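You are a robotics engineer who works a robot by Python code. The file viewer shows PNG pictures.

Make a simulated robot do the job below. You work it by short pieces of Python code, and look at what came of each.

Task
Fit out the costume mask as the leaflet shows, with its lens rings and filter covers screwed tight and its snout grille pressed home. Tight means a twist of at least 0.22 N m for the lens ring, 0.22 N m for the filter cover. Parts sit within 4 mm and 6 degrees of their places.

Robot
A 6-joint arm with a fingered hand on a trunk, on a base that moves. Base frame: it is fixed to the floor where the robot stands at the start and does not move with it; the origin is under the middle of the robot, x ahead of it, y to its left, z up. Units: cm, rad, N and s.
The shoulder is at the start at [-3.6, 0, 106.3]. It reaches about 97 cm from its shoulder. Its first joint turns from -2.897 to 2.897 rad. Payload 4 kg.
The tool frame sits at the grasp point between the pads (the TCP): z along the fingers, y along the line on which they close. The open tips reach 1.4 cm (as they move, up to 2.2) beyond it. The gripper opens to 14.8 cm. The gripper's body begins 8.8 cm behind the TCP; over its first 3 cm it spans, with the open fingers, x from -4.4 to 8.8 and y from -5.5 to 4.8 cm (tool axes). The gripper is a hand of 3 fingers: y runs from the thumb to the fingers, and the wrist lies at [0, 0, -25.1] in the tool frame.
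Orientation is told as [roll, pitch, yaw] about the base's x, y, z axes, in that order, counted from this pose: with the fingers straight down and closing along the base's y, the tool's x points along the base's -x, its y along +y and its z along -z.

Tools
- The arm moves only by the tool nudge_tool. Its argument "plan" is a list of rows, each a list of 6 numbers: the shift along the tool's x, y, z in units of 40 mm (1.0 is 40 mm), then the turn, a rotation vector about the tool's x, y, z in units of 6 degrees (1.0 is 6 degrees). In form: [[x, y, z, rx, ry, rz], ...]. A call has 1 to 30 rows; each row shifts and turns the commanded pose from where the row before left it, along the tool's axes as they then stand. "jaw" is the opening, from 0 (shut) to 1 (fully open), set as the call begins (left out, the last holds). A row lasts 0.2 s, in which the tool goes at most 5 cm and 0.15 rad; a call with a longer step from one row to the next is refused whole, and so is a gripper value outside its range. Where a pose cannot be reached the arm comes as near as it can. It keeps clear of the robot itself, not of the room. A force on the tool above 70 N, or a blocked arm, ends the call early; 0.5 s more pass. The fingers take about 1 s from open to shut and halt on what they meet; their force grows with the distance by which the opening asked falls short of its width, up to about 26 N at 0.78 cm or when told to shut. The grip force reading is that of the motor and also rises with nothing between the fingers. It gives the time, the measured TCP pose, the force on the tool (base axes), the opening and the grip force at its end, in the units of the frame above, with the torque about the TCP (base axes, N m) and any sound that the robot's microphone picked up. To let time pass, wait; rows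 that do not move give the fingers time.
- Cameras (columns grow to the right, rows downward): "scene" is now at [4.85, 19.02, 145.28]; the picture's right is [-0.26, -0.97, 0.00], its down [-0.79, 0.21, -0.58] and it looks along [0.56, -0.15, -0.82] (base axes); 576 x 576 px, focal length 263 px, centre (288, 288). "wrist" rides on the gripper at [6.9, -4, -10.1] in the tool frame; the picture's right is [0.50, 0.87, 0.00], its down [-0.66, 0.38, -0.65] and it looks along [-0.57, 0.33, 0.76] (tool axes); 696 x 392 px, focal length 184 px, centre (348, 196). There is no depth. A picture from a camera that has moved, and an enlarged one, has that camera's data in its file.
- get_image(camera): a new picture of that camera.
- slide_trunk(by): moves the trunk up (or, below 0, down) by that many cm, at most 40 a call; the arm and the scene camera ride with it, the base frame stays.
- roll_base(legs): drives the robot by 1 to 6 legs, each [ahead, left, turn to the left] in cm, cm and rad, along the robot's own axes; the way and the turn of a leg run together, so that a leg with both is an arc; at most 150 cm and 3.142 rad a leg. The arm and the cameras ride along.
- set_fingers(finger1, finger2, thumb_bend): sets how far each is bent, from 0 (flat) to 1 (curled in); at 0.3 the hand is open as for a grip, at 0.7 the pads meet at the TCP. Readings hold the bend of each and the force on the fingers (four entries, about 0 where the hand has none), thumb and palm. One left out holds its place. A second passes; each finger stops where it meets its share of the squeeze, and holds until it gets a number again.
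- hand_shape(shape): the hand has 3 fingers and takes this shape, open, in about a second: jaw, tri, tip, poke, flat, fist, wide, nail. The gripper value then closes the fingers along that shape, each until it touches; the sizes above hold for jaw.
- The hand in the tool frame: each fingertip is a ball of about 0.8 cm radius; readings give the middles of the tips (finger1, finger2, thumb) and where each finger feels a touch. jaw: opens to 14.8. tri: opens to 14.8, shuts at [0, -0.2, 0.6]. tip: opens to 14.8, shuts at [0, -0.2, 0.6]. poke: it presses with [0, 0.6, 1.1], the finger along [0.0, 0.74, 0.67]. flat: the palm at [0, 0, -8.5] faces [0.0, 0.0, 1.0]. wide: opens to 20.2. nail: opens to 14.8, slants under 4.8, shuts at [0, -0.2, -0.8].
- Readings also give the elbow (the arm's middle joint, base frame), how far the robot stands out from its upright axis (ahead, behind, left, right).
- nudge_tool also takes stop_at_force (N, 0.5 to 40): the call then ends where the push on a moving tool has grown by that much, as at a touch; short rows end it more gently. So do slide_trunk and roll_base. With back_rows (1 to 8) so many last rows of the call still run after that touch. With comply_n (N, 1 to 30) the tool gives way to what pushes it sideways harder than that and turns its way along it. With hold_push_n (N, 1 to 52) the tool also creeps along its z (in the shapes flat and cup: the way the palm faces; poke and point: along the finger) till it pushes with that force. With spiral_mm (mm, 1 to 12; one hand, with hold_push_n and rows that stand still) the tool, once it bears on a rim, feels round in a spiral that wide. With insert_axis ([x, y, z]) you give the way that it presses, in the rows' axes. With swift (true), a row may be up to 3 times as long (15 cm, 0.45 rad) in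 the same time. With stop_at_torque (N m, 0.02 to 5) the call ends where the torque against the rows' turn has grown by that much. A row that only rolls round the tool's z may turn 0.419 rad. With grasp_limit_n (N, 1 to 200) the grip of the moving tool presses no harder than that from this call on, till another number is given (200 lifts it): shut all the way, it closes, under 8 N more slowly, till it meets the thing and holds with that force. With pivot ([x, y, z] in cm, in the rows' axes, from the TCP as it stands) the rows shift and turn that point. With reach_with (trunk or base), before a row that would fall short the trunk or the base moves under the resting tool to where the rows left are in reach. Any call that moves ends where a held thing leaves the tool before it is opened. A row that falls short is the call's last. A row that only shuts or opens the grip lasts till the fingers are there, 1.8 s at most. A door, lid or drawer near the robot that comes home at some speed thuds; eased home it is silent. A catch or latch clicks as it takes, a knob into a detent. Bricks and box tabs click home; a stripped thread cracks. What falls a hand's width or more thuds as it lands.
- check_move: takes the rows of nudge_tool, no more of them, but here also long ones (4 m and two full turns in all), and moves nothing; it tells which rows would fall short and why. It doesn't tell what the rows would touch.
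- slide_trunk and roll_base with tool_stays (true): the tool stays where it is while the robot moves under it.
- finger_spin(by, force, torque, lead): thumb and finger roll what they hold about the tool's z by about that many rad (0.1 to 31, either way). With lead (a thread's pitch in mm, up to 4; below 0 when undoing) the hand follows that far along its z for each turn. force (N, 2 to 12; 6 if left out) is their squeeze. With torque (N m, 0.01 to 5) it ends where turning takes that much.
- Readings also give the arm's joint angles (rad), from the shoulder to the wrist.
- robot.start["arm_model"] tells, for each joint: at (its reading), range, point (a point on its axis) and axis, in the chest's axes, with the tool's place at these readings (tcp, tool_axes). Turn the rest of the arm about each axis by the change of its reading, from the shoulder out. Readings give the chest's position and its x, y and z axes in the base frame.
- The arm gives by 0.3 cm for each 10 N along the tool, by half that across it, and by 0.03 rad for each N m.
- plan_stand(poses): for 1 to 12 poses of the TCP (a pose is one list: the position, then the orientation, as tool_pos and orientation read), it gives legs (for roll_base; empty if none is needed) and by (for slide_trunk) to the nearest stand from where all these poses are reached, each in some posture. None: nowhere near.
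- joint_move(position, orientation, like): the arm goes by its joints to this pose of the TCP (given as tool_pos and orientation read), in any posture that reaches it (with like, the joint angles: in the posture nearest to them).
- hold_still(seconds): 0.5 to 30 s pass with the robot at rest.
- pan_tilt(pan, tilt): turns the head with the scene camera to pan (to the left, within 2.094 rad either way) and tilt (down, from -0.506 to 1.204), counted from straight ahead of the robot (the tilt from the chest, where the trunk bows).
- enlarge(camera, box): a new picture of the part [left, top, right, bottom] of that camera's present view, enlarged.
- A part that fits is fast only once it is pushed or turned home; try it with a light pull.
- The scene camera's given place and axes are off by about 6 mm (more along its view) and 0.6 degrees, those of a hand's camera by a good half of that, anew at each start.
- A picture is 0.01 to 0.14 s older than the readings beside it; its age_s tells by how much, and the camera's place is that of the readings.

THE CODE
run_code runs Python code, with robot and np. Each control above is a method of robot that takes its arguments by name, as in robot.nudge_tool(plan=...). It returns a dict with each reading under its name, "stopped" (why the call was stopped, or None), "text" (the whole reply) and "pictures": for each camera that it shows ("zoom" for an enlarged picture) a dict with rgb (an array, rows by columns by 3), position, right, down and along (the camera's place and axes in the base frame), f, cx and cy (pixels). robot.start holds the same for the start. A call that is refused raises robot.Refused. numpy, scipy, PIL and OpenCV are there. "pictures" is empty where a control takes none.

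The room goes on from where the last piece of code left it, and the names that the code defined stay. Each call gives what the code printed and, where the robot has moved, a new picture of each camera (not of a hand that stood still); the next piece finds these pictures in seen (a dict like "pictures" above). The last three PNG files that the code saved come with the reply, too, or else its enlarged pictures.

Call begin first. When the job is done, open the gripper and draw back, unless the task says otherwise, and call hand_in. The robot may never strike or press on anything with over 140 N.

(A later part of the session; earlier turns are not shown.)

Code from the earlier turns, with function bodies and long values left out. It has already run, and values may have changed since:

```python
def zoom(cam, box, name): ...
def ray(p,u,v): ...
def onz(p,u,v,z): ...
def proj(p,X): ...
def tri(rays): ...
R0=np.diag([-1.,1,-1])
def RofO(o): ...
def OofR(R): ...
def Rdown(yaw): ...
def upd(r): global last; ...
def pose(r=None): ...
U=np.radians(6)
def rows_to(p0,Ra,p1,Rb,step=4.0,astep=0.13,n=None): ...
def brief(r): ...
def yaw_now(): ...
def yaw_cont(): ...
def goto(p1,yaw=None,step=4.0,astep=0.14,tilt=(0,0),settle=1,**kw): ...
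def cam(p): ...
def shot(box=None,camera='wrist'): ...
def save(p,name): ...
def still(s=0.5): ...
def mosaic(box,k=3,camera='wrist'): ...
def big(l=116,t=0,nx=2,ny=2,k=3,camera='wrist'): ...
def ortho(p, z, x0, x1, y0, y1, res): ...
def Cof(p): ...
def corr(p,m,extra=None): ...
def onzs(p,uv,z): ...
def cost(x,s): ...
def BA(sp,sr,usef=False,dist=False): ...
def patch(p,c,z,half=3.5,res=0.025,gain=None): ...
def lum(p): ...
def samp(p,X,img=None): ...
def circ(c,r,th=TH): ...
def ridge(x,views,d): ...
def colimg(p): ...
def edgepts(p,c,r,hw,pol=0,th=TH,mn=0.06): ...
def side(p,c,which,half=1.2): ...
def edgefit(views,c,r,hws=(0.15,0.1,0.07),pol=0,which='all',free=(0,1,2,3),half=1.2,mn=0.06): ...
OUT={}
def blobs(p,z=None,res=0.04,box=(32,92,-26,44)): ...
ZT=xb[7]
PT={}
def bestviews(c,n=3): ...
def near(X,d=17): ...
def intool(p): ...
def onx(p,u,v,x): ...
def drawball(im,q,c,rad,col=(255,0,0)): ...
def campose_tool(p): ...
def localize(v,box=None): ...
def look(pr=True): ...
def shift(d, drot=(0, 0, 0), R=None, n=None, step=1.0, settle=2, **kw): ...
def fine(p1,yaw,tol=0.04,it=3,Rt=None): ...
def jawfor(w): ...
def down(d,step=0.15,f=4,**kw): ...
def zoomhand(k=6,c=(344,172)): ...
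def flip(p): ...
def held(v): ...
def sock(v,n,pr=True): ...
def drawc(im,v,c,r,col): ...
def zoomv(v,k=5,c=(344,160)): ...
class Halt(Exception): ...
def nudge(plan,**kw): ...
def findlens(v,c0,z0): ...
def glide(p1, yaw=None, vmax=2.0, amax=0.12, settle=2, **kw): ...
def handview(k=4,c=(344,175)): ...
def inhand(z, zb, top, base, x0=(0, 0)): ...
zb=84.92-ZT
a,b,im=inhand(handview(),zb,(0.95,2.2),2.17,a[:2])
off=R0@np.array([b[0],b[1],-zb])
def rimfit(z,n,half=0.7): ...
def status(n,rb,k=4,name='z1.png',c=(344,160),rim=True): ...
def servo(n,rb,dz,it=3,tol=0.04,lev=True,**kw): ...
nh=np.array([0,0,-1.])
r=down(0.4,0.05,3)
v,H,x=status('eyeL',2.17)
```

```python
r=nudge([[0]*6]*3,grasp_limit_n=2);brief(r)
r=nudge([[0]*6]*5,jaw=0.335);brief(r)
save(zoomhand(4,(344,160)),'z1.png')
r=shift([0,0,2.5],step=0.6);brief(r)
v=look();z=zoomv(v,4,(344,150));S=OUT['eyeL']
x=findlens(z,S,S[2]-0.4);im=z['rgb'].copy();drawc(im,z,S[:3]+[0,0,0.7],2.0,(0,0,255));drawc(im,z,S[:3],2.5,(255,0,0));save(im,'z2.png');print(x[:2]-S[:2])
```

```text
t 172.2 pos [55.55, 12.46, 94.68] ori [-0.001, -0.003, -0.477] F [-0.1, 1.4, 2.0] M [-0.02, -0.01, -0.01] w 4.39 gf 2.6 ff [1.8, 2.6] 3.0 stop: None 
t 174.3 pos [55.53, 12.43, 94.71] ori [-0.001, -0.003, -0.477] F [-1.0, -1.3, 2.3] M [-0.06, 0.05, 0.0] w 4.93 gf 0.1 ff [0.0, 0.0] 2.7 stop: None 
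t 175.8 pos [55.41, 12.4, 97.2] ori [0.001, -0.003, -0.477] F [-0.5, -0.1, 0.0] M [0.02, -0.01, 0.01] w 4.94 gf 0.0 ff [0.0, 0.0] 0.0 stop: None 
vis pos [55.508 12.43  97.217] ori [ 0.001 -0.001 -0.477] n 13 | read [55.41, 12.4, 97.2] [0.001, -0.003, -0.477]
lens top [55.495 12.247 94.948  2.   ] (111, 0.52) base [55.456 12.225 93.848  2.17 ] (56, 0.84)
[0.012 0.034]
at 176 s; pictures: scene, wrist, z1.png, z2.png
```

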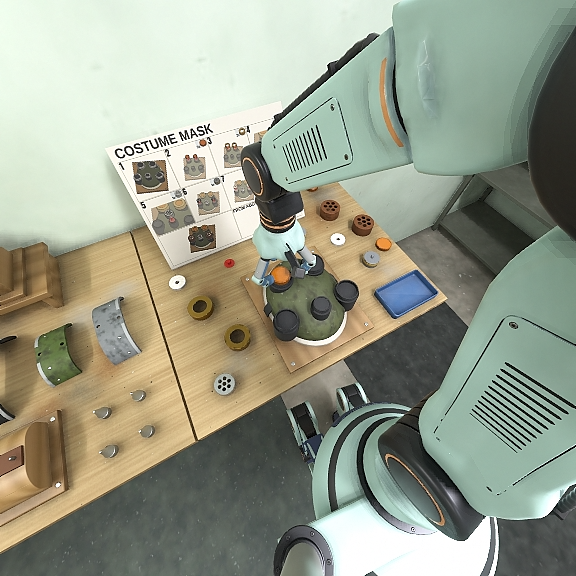

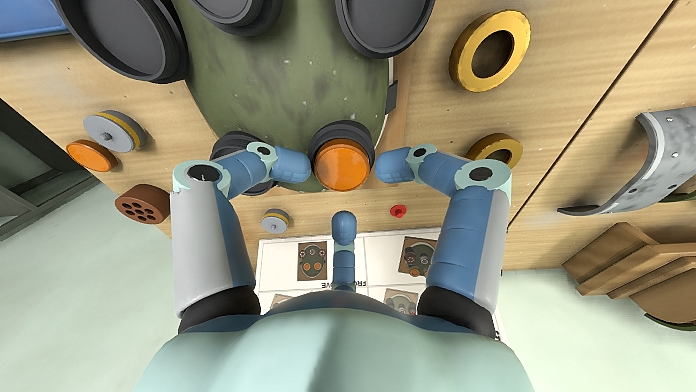

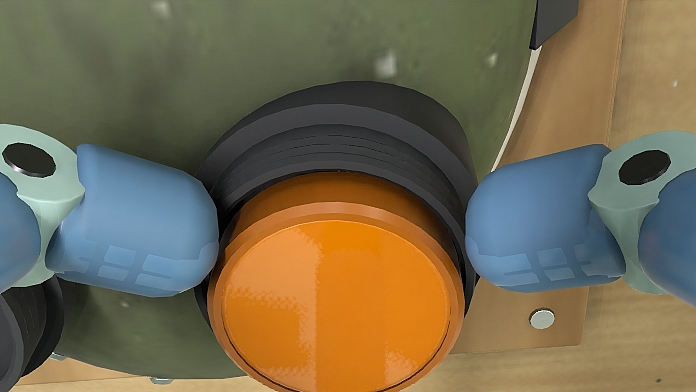

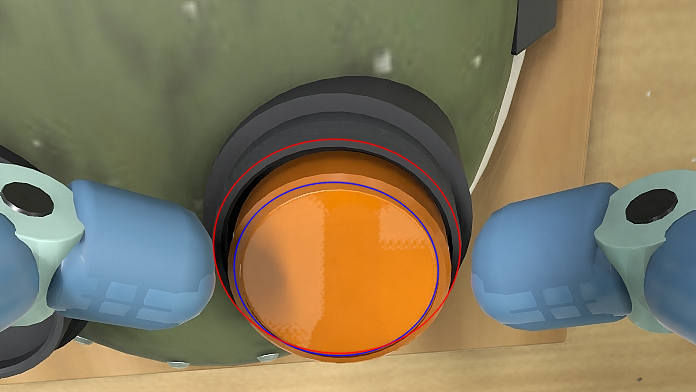

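```python
def approach(c,yaw,zfine,ztravel=101,**kw):
    p=pose()[0]
    if p[2]<ztravel-0.3: glide([p[0],p[1],ztravel],vmax=4,settle=0)
    glide([c[0],c[1],ztravel],yaw,vmax=4.5,amax=0.14,settle=0,**kw)
    glide([c[0],c[1],zfine+0.8],yaw,vmax=3)
    return fine([c[0],c[1],zfine],yaw,tol=0.06,it=2)
c=PT['lensR'][:2]
v=approach(c,-1.36,87.0);x=findlens(v,c,ZT);print(x[:2]-v['P'][:2]);save(v,'z1.png')
```

```text
vis pos [ 61.278 -20.989  87.931] ori [-0.006 -0.002 -1.362] n 3 | read [61.36, -20.96, 87.94] [-0.006, -0.003, -1.361]
vis pos [ 61.305 -21.122  86.945] ori [ 0.005  0.001 -1.361] n 3 | read [61.32, -21.09, 86.99] [0.006, 0.003, -1.362]
vis pos [ 61.326 -21.023  87.039] ori [-0.002  0.007 -1.361] n 3 | read [61.34, -20.99, 87.0] [-0.001, 0.006, -1.36]
lens top [ 61.331 -21.     85.549   2.   ] (99, 0.79) base [ 61.366 -21.044  84.449   2.17 ] (59, 1.0)
[0.005 0.023]
at 183 s; pictures: scene, wrist, z1.png
```

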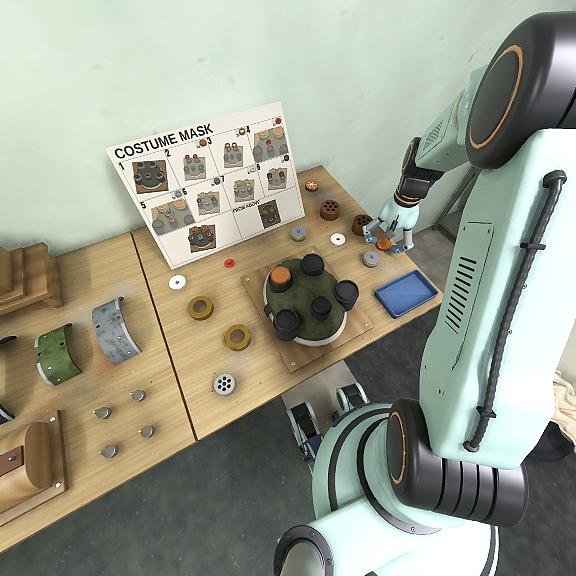

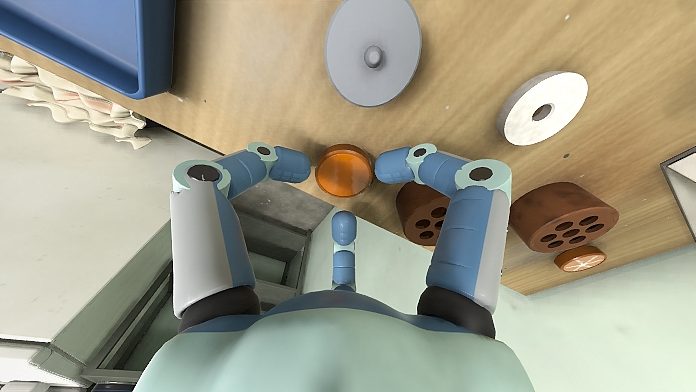

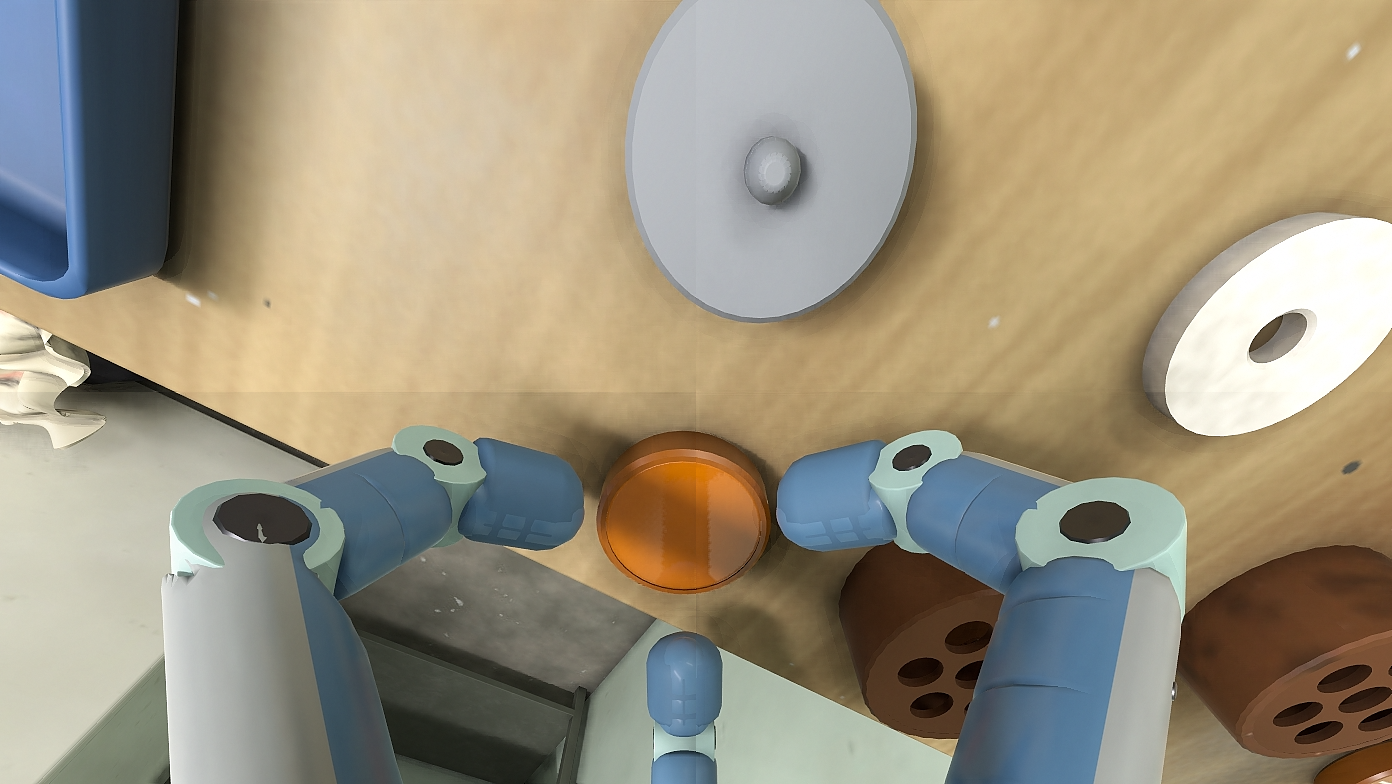

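```python
shift([0,0,-1.3],step=0.45,settle=0)
r=down(1.2,0.08,3);brief(r);print(r.get('touch'),r['fingertips'])
assert r['stopped'] and r['tool_pos'][2]<85.3
r=nudge([[0]*6]*5,jaw=0.0,grasp_limit_n=6,hold_push_n=3);brief(r);print(r.get('touch'),r['fingertips'])
vg=look();zb=vg['P'][2]-ZT;print(zb);nh=vg['R'].T@np.array([0,0,1.]);ims=[zoomhand(5,(344,180))['rgb']]
r=shift([0,0,1.0],step=0.3);r=still(4);brief(r);print(r.get('touch'));ims.append(zoomhand(5,(344,180))['rgb'])
r=still(4);brief(r);print(r.get('touch'));ims.append(zoomhand(5,(344,180))['rgb'])
def basefit(zb,rb,x0=(0,-0.15),k=4,c=(344,175),half=0.75,hws=(0.35,0.15,0.08,0.06)):
    z=handview(k,c)
    b,qb=edgefit([z],[x0[0],x0[1],-zb],rb,hws=hws,which='near',half=half,free=(0,1))
    im=z['rgb'].copy();drawc(im,z,b[:3],b[3],(0,255,0));print('in hand base',b,qb)
    return R0@np.array([b[0],b[1],-zb]),im
off,im=basefit(zb,2.17);ims.append(im)
save(np.vstack([np.hstack(ims[:2]),np.hstack(ims[2:])]),'z1.png')
```

```text
t 186.4 pos [61.37, -20.98, 85.22] ori [-0.001, 0.004, -1.361] F [-0.7, 1.1, 1.5] M [-0.05, -0.04, 0.02] w 4.96 gf 0.0 ff [0.0, 1.2] 0.3 stop: stopped in row 11: the force on the tool changed by as much as was asked; the commanded pose now lies on the row's line, as far along as the tool got 
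[None, [-2.48, 1.39, 0.05], None] [[2.79, 1.7, -0.73], [-2.78, 1.6, -0.79], [-0.01, -3.28, -0.74]]
t 189.0 pos [61.28, -21.12, 84.95] ori [-0.004, 0.008, -1.362] F [-0.1, -1.3, 3.1] M [-0.01, 0.05, 0.0] w 4.09 gf 6.3 ff [4.2, 4.0] 5.2 stop: None 
[[1.9, 0.93, -0.83], [-1.83, 1.01, -0.82], [0.03, -2.53, -0.48]] [[2.4, 1.3, -0.93], [-2.41, 1.38, -0.9], [-0.01, -3.03, -0.85]]
vis pos [ 61.288 -21.022  84.942] ori [-0.002  0.006 -1.361] n 2 | read [61.28, -21.12, 84.95] [-0.004, 0.008, -1.362]
0.49260284972363877
t 194.5 pos [61.4, -21.09, 85.76] ori [-0.002, 0.008, -1.362] F [-0.2, 0.6, 0.1] M [0.02, 0.01, -0.01] w 3.98 gf 6.4 ff [3.4, 3.3] 2.5 stop: None 
[[1.94, 0.9, -0.93], [-1.84, 0.99, -0.82], [0.16, -2.44, -0.81]]
t 198.5 pos [61.4, -21.09, 85.76] ori [-0.002, 0.008, -1.362] F [0.3, -0.8, -0.7] M [0.03, -0.02, 0.04] w 4.03 gf 6.1 ff [3.7, 3.2] 2.9 stop: None 
[[1.85, 0.93, -0.86], [-1.88, 0.97, -0.85], [0.06, -2.49, -0.79]]
in hand base [ 0.067 -0.144 -0.493  2.17 ] (60, 1.0)
at 199 s; pictures: scene, wrist, z1.png
```

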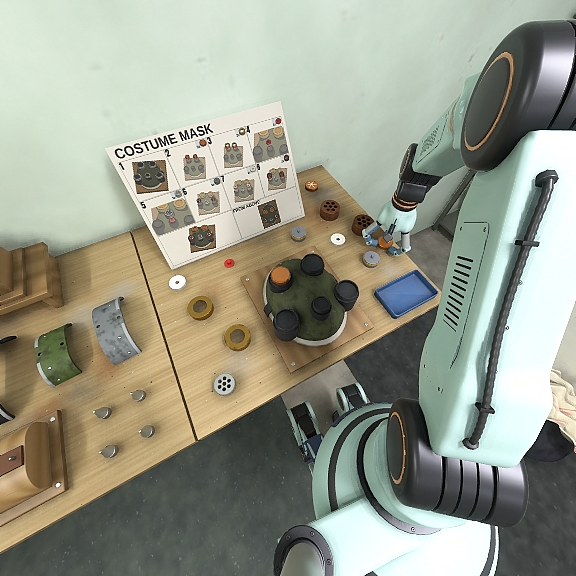

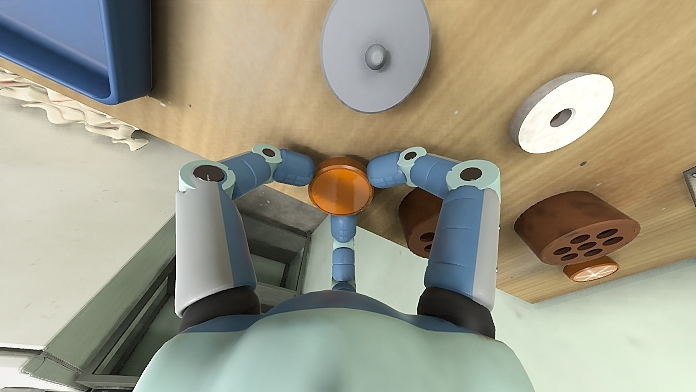

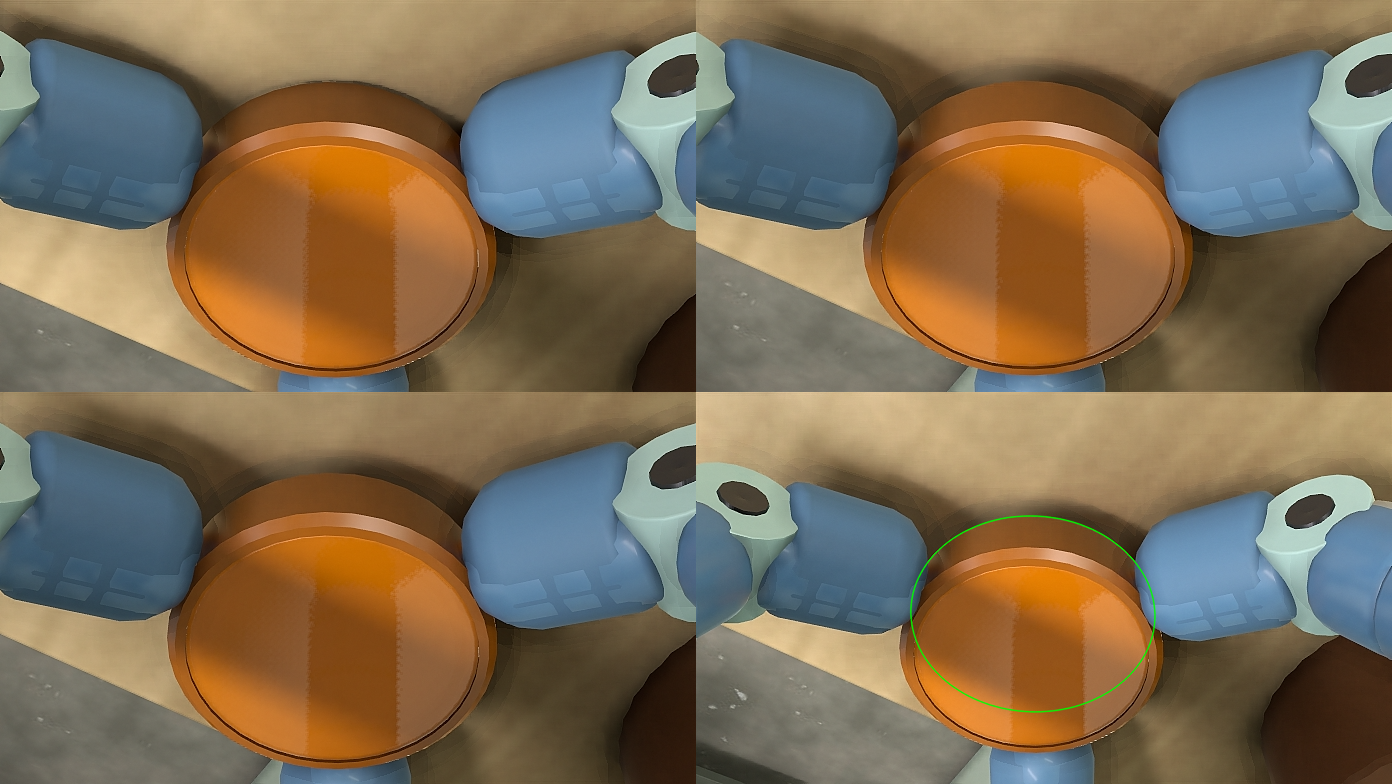

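```python
p=pose()[0];S=OUT['eyeR']
glide([p[0],p[1],90],vmax=1.4,settle=0);glide([59,-13,97.8],-1.5,vmax=1.8,settle=0);r=glide([S[0],S[1],97.8],-1.95);r=glide([S[0],S[1],S[2]+zb+1.5],-1.95,vmax=0.8);brief(r);print(r.get('touch'))
off,im=basefit(zb,2.17);save(im,'z2.png')
v,H=servo('eyeR',2.17,0.3)
```

```text
t 206.5 pos [56.51, 3.96, 96.39] ori [-0.004, 0.002, -1.957] F [-0.3, -0.7, -0.8] M [0.02, 0.0, 0.0] w 4.03 gf 5.9 ff [3.4, 3.2] 2.7 stop: None 
[[1.82, 0.9, -0.84], [-1.73, 0.98, -0.89], [0.14, -2.42, -0.86]]
in hand base [ 0.064 -0.143 -0.493  2.17 ] (60, 1.0)
vis pos [56.537  3.892 96.275] ori [-0.003  0.001 -1.955] n 11 | read [56.51, 3.96, 96.39] [-0.004, 0.002, -1.957]
held-map [-0.304 -0.013  1.533] rim seen-map [-0.017  0.112] (48, 0.88)
vis pos [56.805  3.907 95.063] ori [-0.003  0.001 -1.955] n 9 | read [56.71, 3.89, 94.96] [-0.004, 0.002, -1.957]
held-map [-0.036  0.001  0.321] rim seen-map [-0.056 -0.012] (52, 0.98)
at 208 s; pictures: scene, wrist, z2.png, z1.png
```

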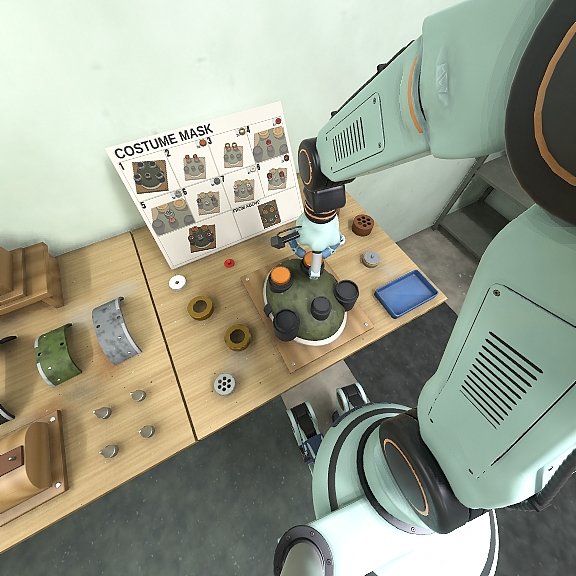

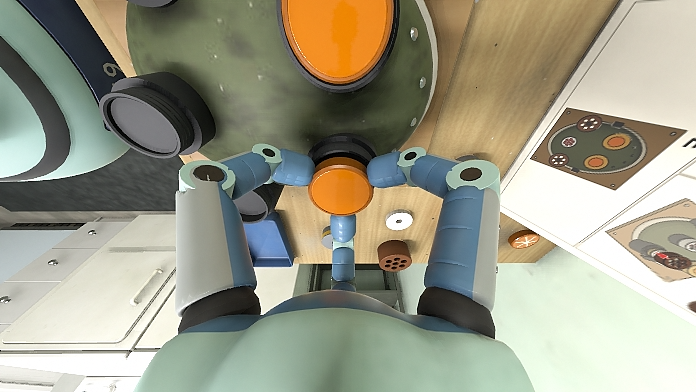

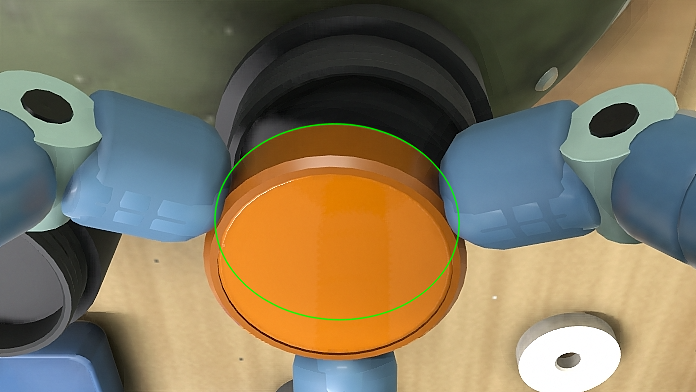

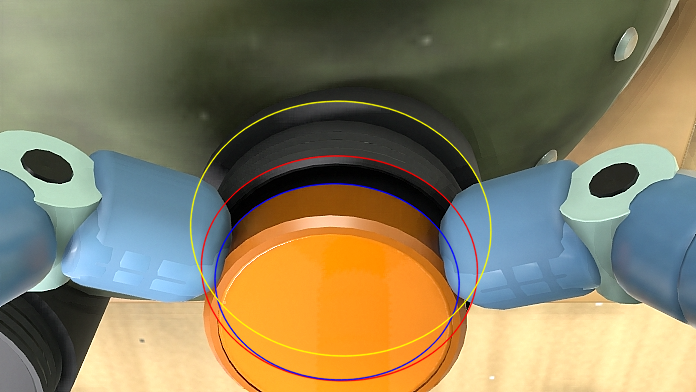

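```python
def touchdown(n,rb,d=0.7,f=2.5,tol=0.06,**kw):
    r=down(d,0.06,f);brief(r)
    v,H,x=status(n,rb,**kw)
    for i in range(2):
        e=OUT[n][:2]-H[:2]
        if np.linalg.norm(e)<tol: break
        shift([e[0]*0.8,e[1]*0.8,0],R=v['R']);r=down(0.3,0.05,f);brief(r);v,H,x=status(n,rb,**kw)
    return v,H
v,H=touchdown('eyeR',2.17)
```

```text
t 209.8 pos [56.83, 3.78, 94.8] ori [-0.004, 0.002, -1.957] F [0.6, 0.3, 0.9] M [0.01, 0.01, -0.02] w 4.03 gf 5.4 ff [3.6, 3.2] 3.6 stop: stopped in row 8: the force on the tool changed by as much as was asked; the commanded pose now lies on the row's line, as far along as the tool got 
vis pos [56.805  3.913 94.736] ori [-0.003  0.001 -1.955] n 10 | read [56.83, 3.78, 94.8] [-0.004, 0.002, -1.957]
held-map [-0.036  0.007 -0.006] rim seen-map [0.048 0.032] (50, 0.94)
at 210 s; pictures: scene, wrist, z1.png
```

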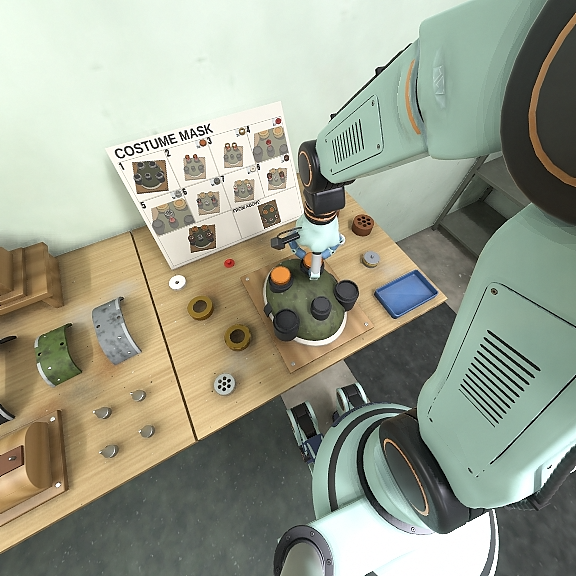

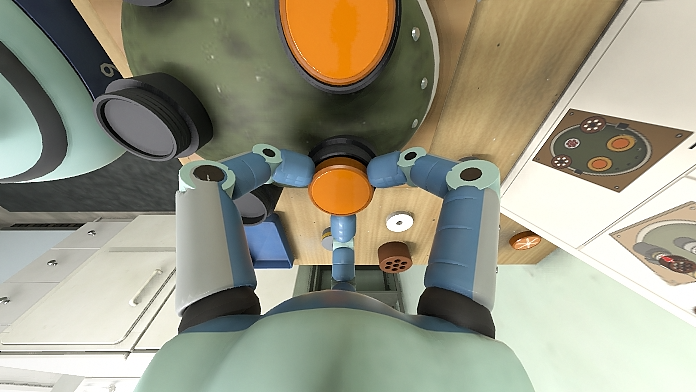

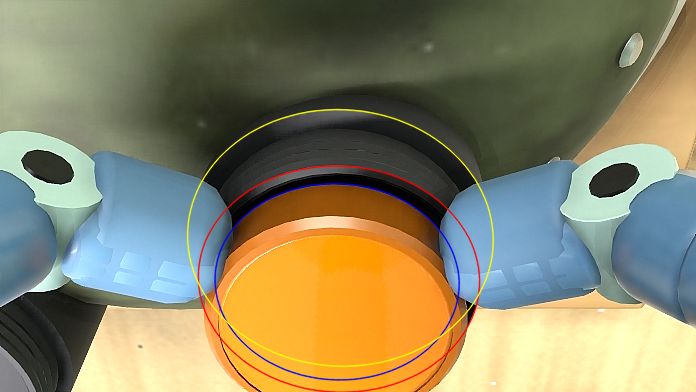

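```python
r=nudge([[0]*6]*3,grasp_limit_n=2)
r=nudge([[0]*6]*5,jaw=0.335);brief(r)
r=shift([0,0,2.5],step=0.6);brief(r)
glide([58,8,101],-1.95,vmax=3)
r=upd(robot.hand_shape(shape='jaw'))
ims=[];LV=[]
for pp,yw in (([61,8.7,99],-0.38),([51,7.3,99],-3.5)):
    glide(pp,yw,vmax=4,amax=0.14);v=look();LV.append(v)
    z=zoomv(v,3,(344,125));im=np.clip(z['rgb']*1.2,0,255).astype(np.uint8)
    for n in('eyeL','eyeR'): drawc(im,z,OUT[n][:3]+[0,0,0.7],2.05,(0,0,255));drawc(im,z,OUT[n][:3],2.5,(255,0,0))
    ims.append(im)
save(np.vstack(ims),'z1.png')
```

```text
t 212.9 pos [56.83, 3.78, 94.79] ori [-0.002, 0.002, -1.957] F [-0.6, 0.3, -1.1] M [0.03, 0.0, 0.02] w 4.93 gf 0.1 ff [0.1, 0.0] 0.0 stop: None 
t 214.4 pos [56.77, 3.91, 97.18] ori [-0.002, 0.002, -1.957] F [0.7, 0.3, -0.1] M [-0.01, -0.03, -0.01] w 4.93 gf 0.1 ff [0.0, 0.1] 0.1 stop: None 
vis pos [61.057  8.688 99.158] ori [ 0.003 -0.001 -0.381] n 19 | read [61.11, 8.64, 99.1] [0.002, -0.002, -0.38]
vis pos [50.968  7.207 98.845] ori [0.005 0.003 2.779] n 12 | read [51.05, 7.2, 98.89] [0.005, 0.003, 2.781]
at 228 s; pictures: scene, wrist, z1.png
```

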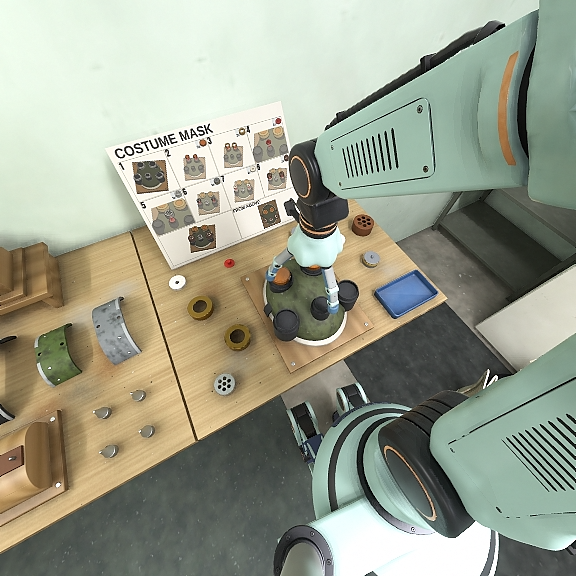

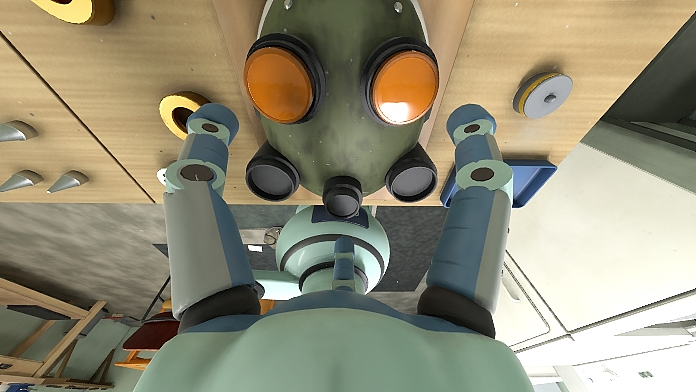

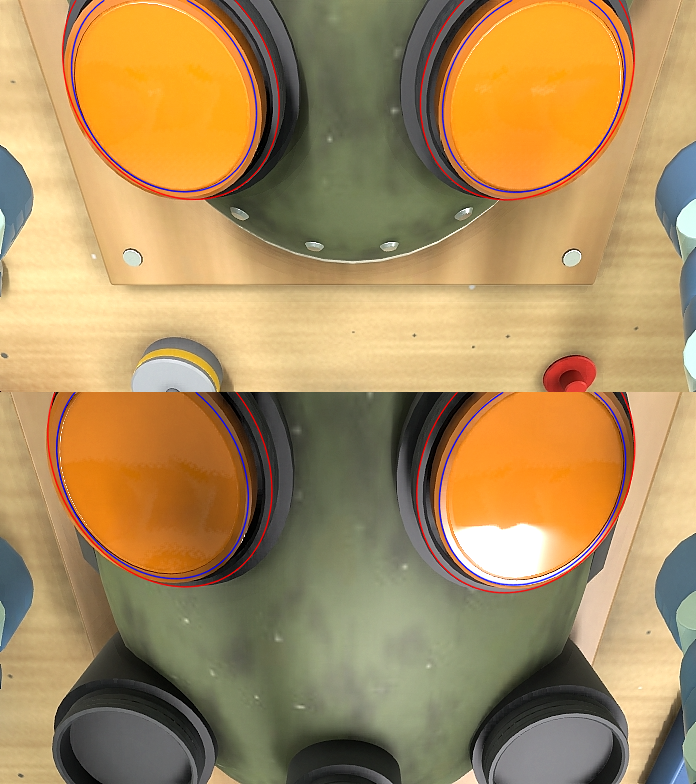

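```python
c=PT['ring2'][:2]
nudge([[0]*6]*2,jaw=jawfor(7.4))
v=approach(c,-1.05,89.2,ztravel=100)
def ringfit(v,c0,ztop,free=(0,1)):
    return edgefit([v],[c0[0],c0[1],ztop],1.74,hws=(0.3,0.15,0.08,0.05),which='near',half=1.7,free=free)
x,q=ringfit(v,c,ZT+1.93);print(x,q,x[:2]-v['P'][:2]);save(v,'z1.png')
```

```text
vis pos [48.174 25.476 89.785] ori [ 0.001  0.001 -1.045] n 12 | read [48.19, 25.39, 89.88] [0.0, -0.001, -1.044]
vis pos [48.279 25.466 89.159] ori [-0.     0.001 -1.053] n 12 | read [48.37, 25.43, 89.23] [0.0, 0.001, -1.052]
vis pos [48.123 25.574 89.174] ori [ 0.001  0.    -1.053] n 12 | read [48.11, 25.46, 89.04] [0.0, 0.001, -1.052]
[48.179 25.522 86.379  1.74 ] (56, 0.98) [ 0.056 -0.053]
at 240 s; pictures: scene, wrist, z1.png
```

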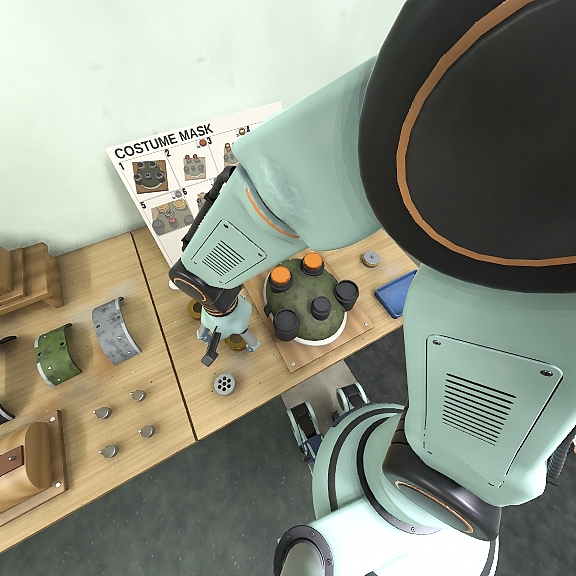

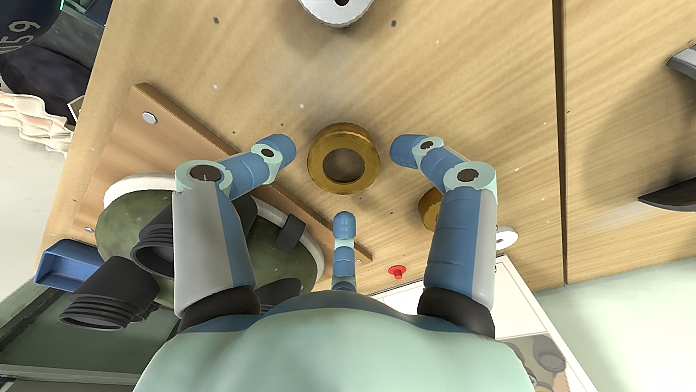

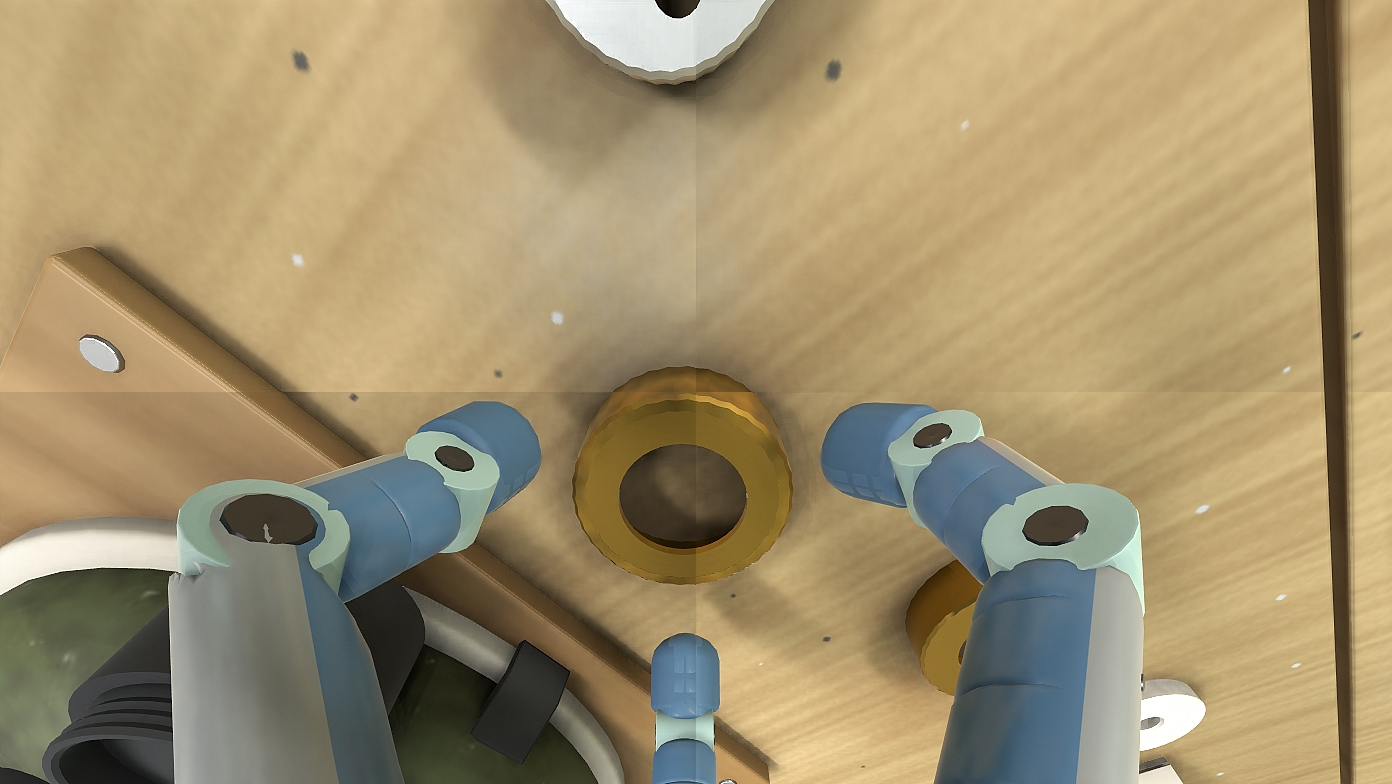

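```python
def ringhand(zb,h=1.93,ri=1.74,ro=2.98,free=(0,1),x0=(0,0)):
    z=handview(3,(344,175))
    a,qa=edgefit([z],[x0[0],x0[1],-zb+h],ri,hws=(0.35,0.15,0.08,0.05),which='near',half=1.7,free=free)
    b,qb=edgefit([z],[a[0],a[1],a[2]-h],ro,hws=(0.15,0.08,0.06),which='near',half=0.7,free=(0,1))
    im=z['rgb'].copy();drawc(im,z,a[:3],ri,(0,0,255));drawc(im,z,b[:3],ro,(0,255,0));print('ring hole',a,qa,'base',b,qb)
    return R0@np.array([a[0],a[1],a[2]-h]),im
r=shift([0.03,-0.03,-(v['P'][2]-86.72)],step=0.4,stop_at_force=4);brief(r)
r=nudge([[0]*6]*5,jaw=0.0,grasp_limit_n=14);brief(r);print(r.get('touch'))
vg=look();zb=vg['P'][2]-ZT;nh=vg['R'].T@np.array([0,0,1.]);off,im1=ringhand(zb)
r=shift([0,0,1.0],step=0.3);r=still(3);brief(r);print(r.get('touch'))
off,im2=ringhand(zb);save(np.vstack([im1,im2]),'z1.png');print(off,nh)
```

```text
t 241.6 pos [48.1, 25.52, 86.8] ori [0.0, 0.001, -1.052] F [1.2, -0.6, -0.3] M [-0.01, -0.01, 0.01] w 7.4 gf 0.0 ff [0.0, 0.0] 0.1 stop: None 
t 243.8 pos [48.1, 25.52, 86.79] ori [0.0, 0.001, -1.052] F [0.6, -0.5, 0.1] M [-0.02, 0.0, 0.01] w 5.44 gf 13.7 ff [12.0, 12.2] 12.0 stop: None 
[[2.57, 1.58, 0.6], [-2.59, 1.47, 0.69], [0.09, -3.03, 0.62]]
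vis pos [48.174 25.499 86.782] ori [ 0.001  0.001 -1.054] n 12 | read [48.1, 25.52, 86.79] [0.0, 0.001, -1.052]
ring hole [ 0.064  0.017 -0.403  1.74 ] (58, 0.91) base [ 0.06   0.023 -2.333  2.98 ] (60, 1.0)
t 248.1 pos [48.36, 25.47, 87.86] ori [0.0, 0.001, -1.052] F [-0.7, 0.0, -0.7] M [0.05, -0.02, -0.02] w 5.44 gf 14.4 ff [12.4, 11.6] 12.2 stop: None 
[[2.52, 1.66, 0.63], [-2.65, 1.43, 0.58], [0.14, -3.05, 0.6]]
ring hole [ 0.043  0.023 -0.403  1.74 ] (58, 0.98) base [ 0.043  0.017 -2.333  2.98 ] (60, 0.98)
[-0.043  0.023  2.333] [ 0.001  0.001 -1.   ]
at 248 s; pictures: scene, wrist, z1.png
```

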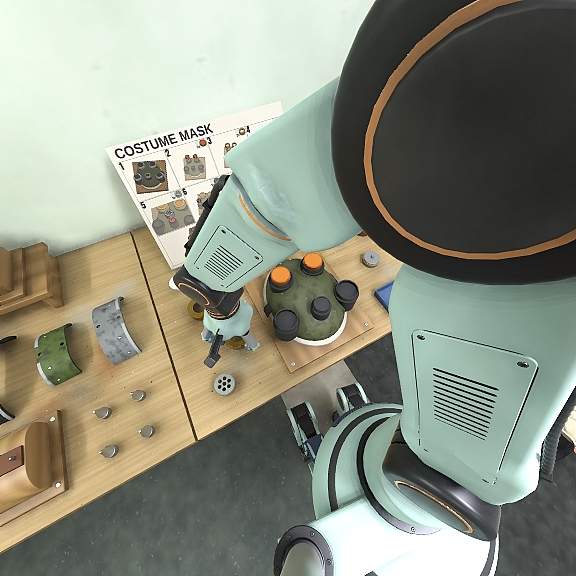

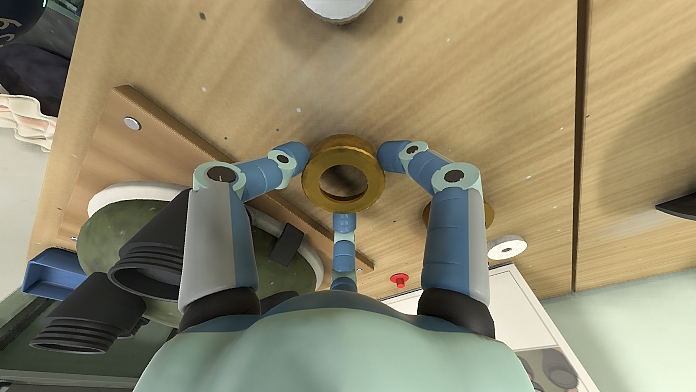

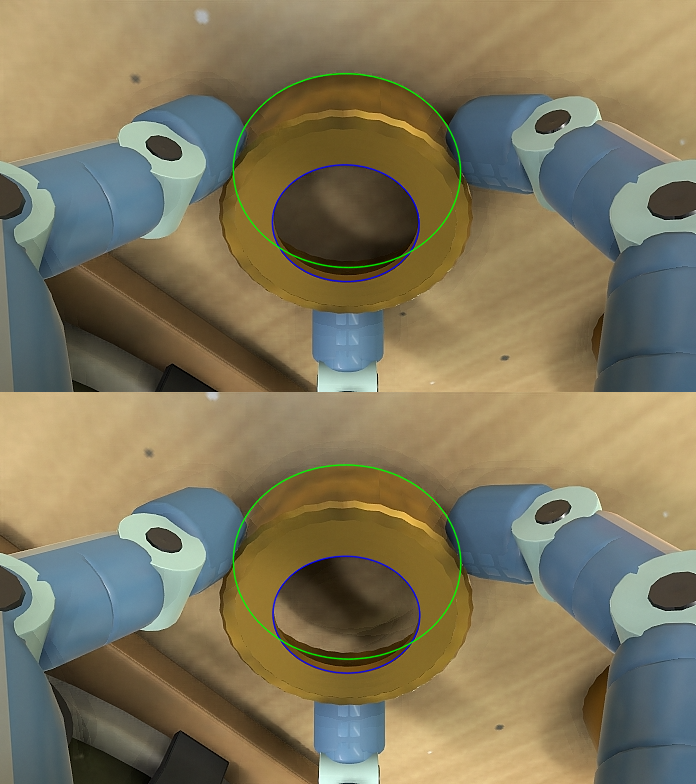

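```python
p=pose()[0];S=OUT['eyeL']
glide([p[0],p[1],100.5],vmax=2.5,settle=0);r=glide([S[0],S[1],100.5],1.35,vmax=2.5,amax=0.14);r=glide([S[0],S[1],S[2]+zb+1.6],1.35,vmax=1);brief(r);print(r['joint angles'],r["joints allow a turn about the tool's z of"])
off,im=ringhand(zb);save(im,'z2.png')
v,H=servo('eyeL',2.98,1.0,k=3,c=(344,165),rim=False)
```

```text
t 257.0 pos [55.48, 12.24, 98.09] ori [-0.004, 0.006, 1.346] F [0.0, -0.6, 0.3] M [-0.01, 0.0, 0.04] w 5.44 gf 14.2 ff [12.1, 11.3] 12.2 stop: None 
[-0.236, 0.017, 0.0, 2.077, -0.061, 0.878, -2.648] [5.585, -0.349]
ring hole [ 0.049  0.021 -0.403  1.74 ] (59, 0.97) base [ 0.036  0.025 -2.333  2.98 ] (59, 0.97)
vis pos [55.514 12.198 98.148] ori [-0.004  0.005  1.345] n 10 | read [55.48, 12.24, 98.09] [-0.004, 0.006, 1.346]
held-map [0.028 0.024 1.567] rim seen-map [0. 0.] None
vis pos [55.478 12.133 97.561] ori [-0.003  0.005  1.345] n 10 | read [55.4, 12.12, 97.6] [-0.004, 0.006, 1.346]
held-map [-0.011 -0.041  0.98 ] rim seen-map [0. 0.] None
vis pos [55.493 12.137 97.592] ori [-0.004  0.005  1.345] n 10 | read [55.42, 12.13, 97.61] [-0.004, 0.006, 1.346]
held-map [ 0.006 -0.037  1.011] rim seen-map [0. 0.] None
at 259 s; pictures: scene, wrist, z2.png, z1.png
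```

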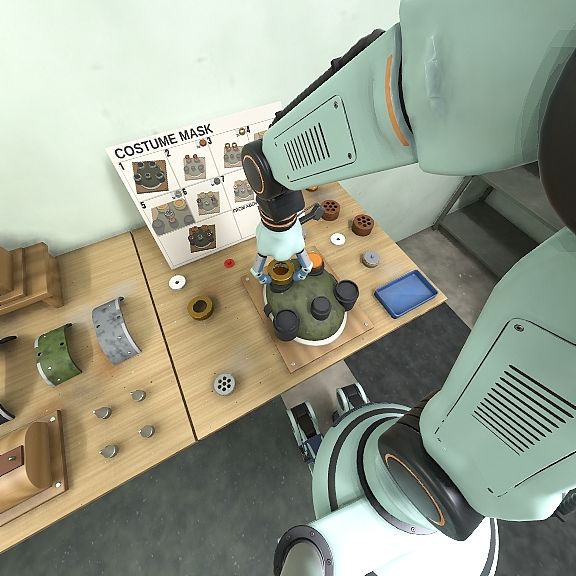

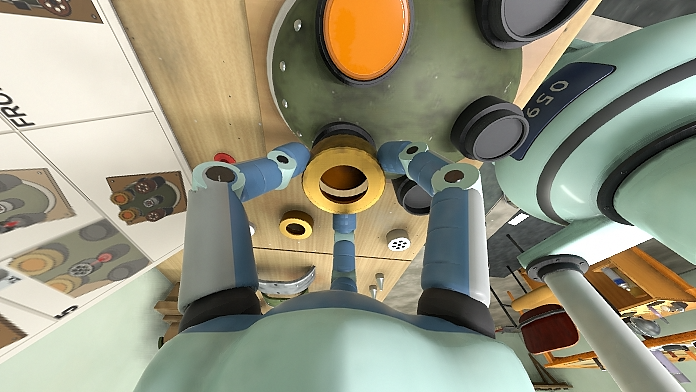

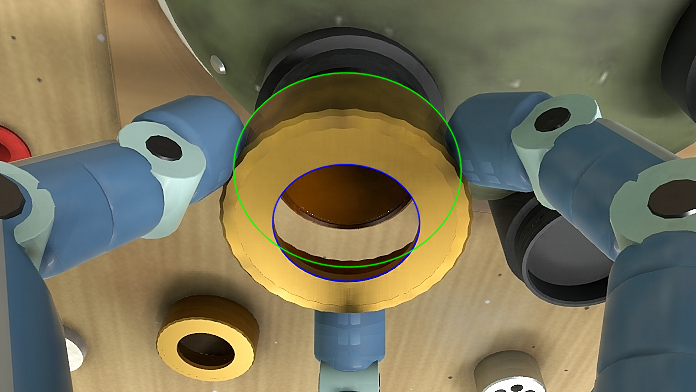

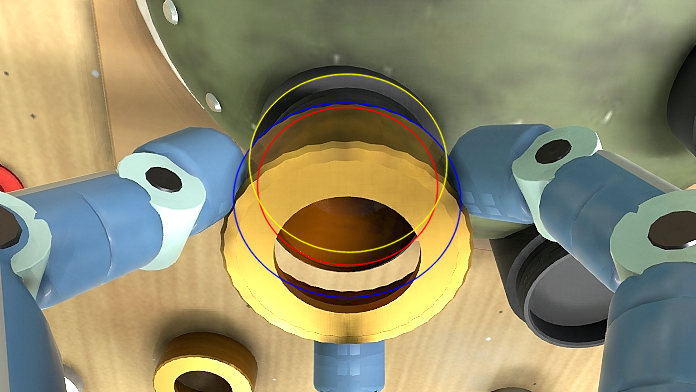

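```python
r=shift([0,0.02,-0.6],step=0.2,settle=0,stop_at_force=4);brief(r)
r=down(1.7,0.06,4);brief(r);print(r['text'])
v,H,x=status('eyeL',2.98,k=3,c=(344,165),rim=False)
```

```text
t 259.9 pos [55.33, 12.27, 97.1] ori [-0.004, 0.006, 1.346] F [0.7, 0.0, -0.3] M [0.01, -0.01, 0.02] w 5.51 gf 13.7 ff [12.3, 12.9] 13.2 stop: None 
t 263.9 pos [55.58, 12.31, 96.08] ori [-0.002, 0.006, 1.346] F [0.8, 1.9, -0.5] M [0.04, 0.05, 0.0] w 5.51 gf 14.2 ff [12.2, 13.1] 13.4 stop: stopped in row 17: the force on the tool changed by as much as was asked; the commanded pose now lies on the row's line, as far along as the tool got 
time_s: 263.9
tool_pos: [55.58, 12.31, 96.08]
orientation: [-0.002, 0.006, 1.346]
force: [0.8, 1.9, -0.5]
moment: [0.04, 0.05, 0.0]
width: 5.51
grip_force: 14.2
shape: jaw
bend: [0.56, 0.56, 0.55]
finger forces: [12.2, 13.1, 0.0, 0.0, 13.4, 0.0]
fingertips: [[2.99, 1.65, 0.59], [-2.96, 1.67, 0.51], [0.04, -3.44, 0.47]]
touch: [[2.48, 1.5, 0.61], [-2.59, 1.35, 0.43], [0.1, -3.01, 0.52]]
joint angles: [-0.232, 0.051, 0.0, 2.103, -0.061, 0.819, -2.648]
elbow: [28.54, 5.31, 142.07]
joints allow a turn about the tool's z of: [5.585, -0.349]
trunk travel left (down, up): [-21.5, 10.2]
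robot x, y, heading: [20.16, 4.01, -0.002]
stands out: [42.7, 30.5, 35.0, 26.0]
chest position: [13.57, 4.05, 106.78]
chest axes: [[0.9849, -0.0025, -0.173], [0.0025, 1.0, -0.0001], [0.173, -0.0003, 0.9849]]
head pan, tilt: [-0.349, 1.051]
stopped in row 17: the force on the tool changed by as much as was asked; the commanded pose now lies on the row's line, as far along as the tool got
vis pos [55.491 12.212 96.082] ori [-0.002  0.005  1.345] n 10 | read [55.58, 12.31, 96.08] [-0.002, 0.006, 1.346]
held-map [ 0.001  0.038 -0.5  ] rim seen-map [0. 0.] None
at 264 s; pictures: scene, wrist, z1.png
```

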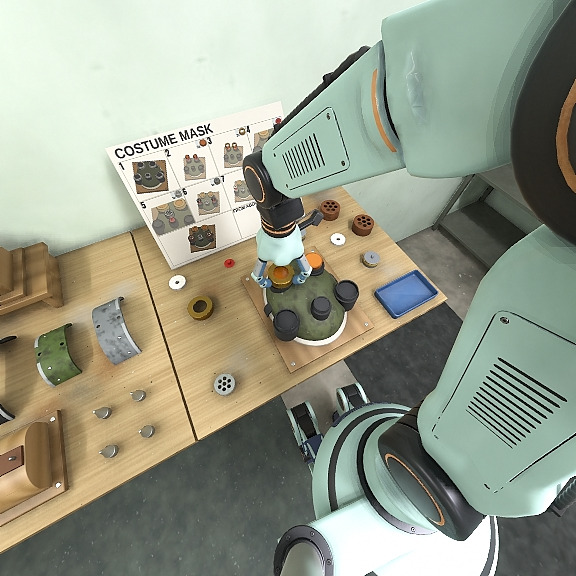

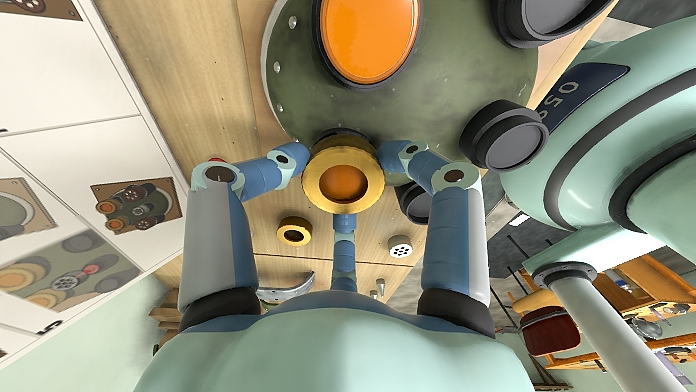

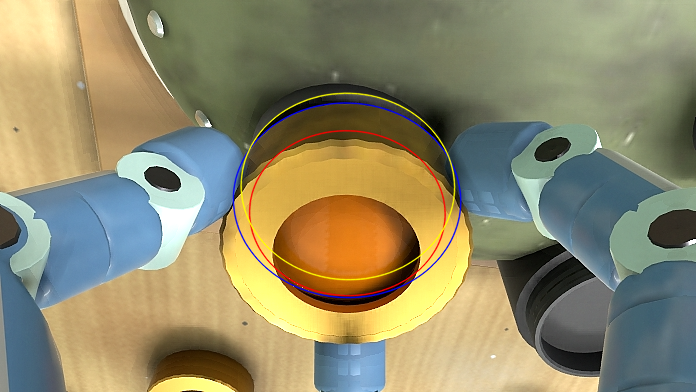

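```python
def turn(a,step=0.12,push=4,tq=0.15,settle=0,**kw):
    n=int(np.ceil(abs(a)/step))
    k=dict(kw)
    if push: k['hold_push_n']=push
    if tq: k['stop_at_torque']=tq
    y0=yaw_cont()
    r=nudge([[0,0,0,0,0,float(a/n/U)]]*n+[[0]*6]*settle,pivot=[float(off[0]),float(off[1]),0.0],**k)
    print('turned %.3f'%(y0-yaw_cont()),end=' ');brief(r);return r
r=nudge([[0]*6]*6,hold_push_n=4);brief(r);print(r.get('mean force'))
for i in range(3):
    r=turn(0.5)
    if r['stopped']: break
v,H,x=status('eyeL',2.98,k=3,c=(344,165),rim=False)
```

```text
t 265.2 pos [55.59, 12.31, 96.06] ori [-0.004, 0.006, 1.346] F [0.2, 0.7, 2.7] M [0.04, 0.03, 0.03] w 5.51 gf 13.9 ff [12.7, 13.1] 13.0 stop: None 
[0.51, 0.42, 3.27]
turned 0.496 t 266.6 pos [55.58, 12.31, 96.05] ori [0.0, 0.002, 0.85] F [-0.5, 0.3, 2.2] M [0.02, -0.02, 0.01] w 5.48 gf 14.0 ff [11.6, 12.7] 12.7 stop: None 
turned 0.505 t 268.0 pos [55.52, 12.32, 96.1] ori [-0.003, -0.001, 0.345] F [-0.8, 0.0, 3.0] M [-0.02, 0.02, 0.04] w 5.48 gf 14.3 ff [11.7, 12.8] 12.6 stop: None 
turned 0.501 t 269.4 pos [55.54, 12.32, 96.07] ori [-0.005, -0.004, -0.156] F [0.8, 0.1, 3.4] M [-0.02, 0.03, 0.05] w 5.48 gf 13.8 ff [11.9, 12.8] 12.6 stop: None 
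vis pos [55.429 12.24  95.991] ori [-0.004 -0.002 -0.143] n 5 | read [55.54, 12.32, 96.07] [-0.005, -0.004, -0.156]
held-map [ 0.001  0.03  -0.59 ] rim seen-map [0. 0.] None
at 269 s; pictures: scene, wrist, z1.png
```

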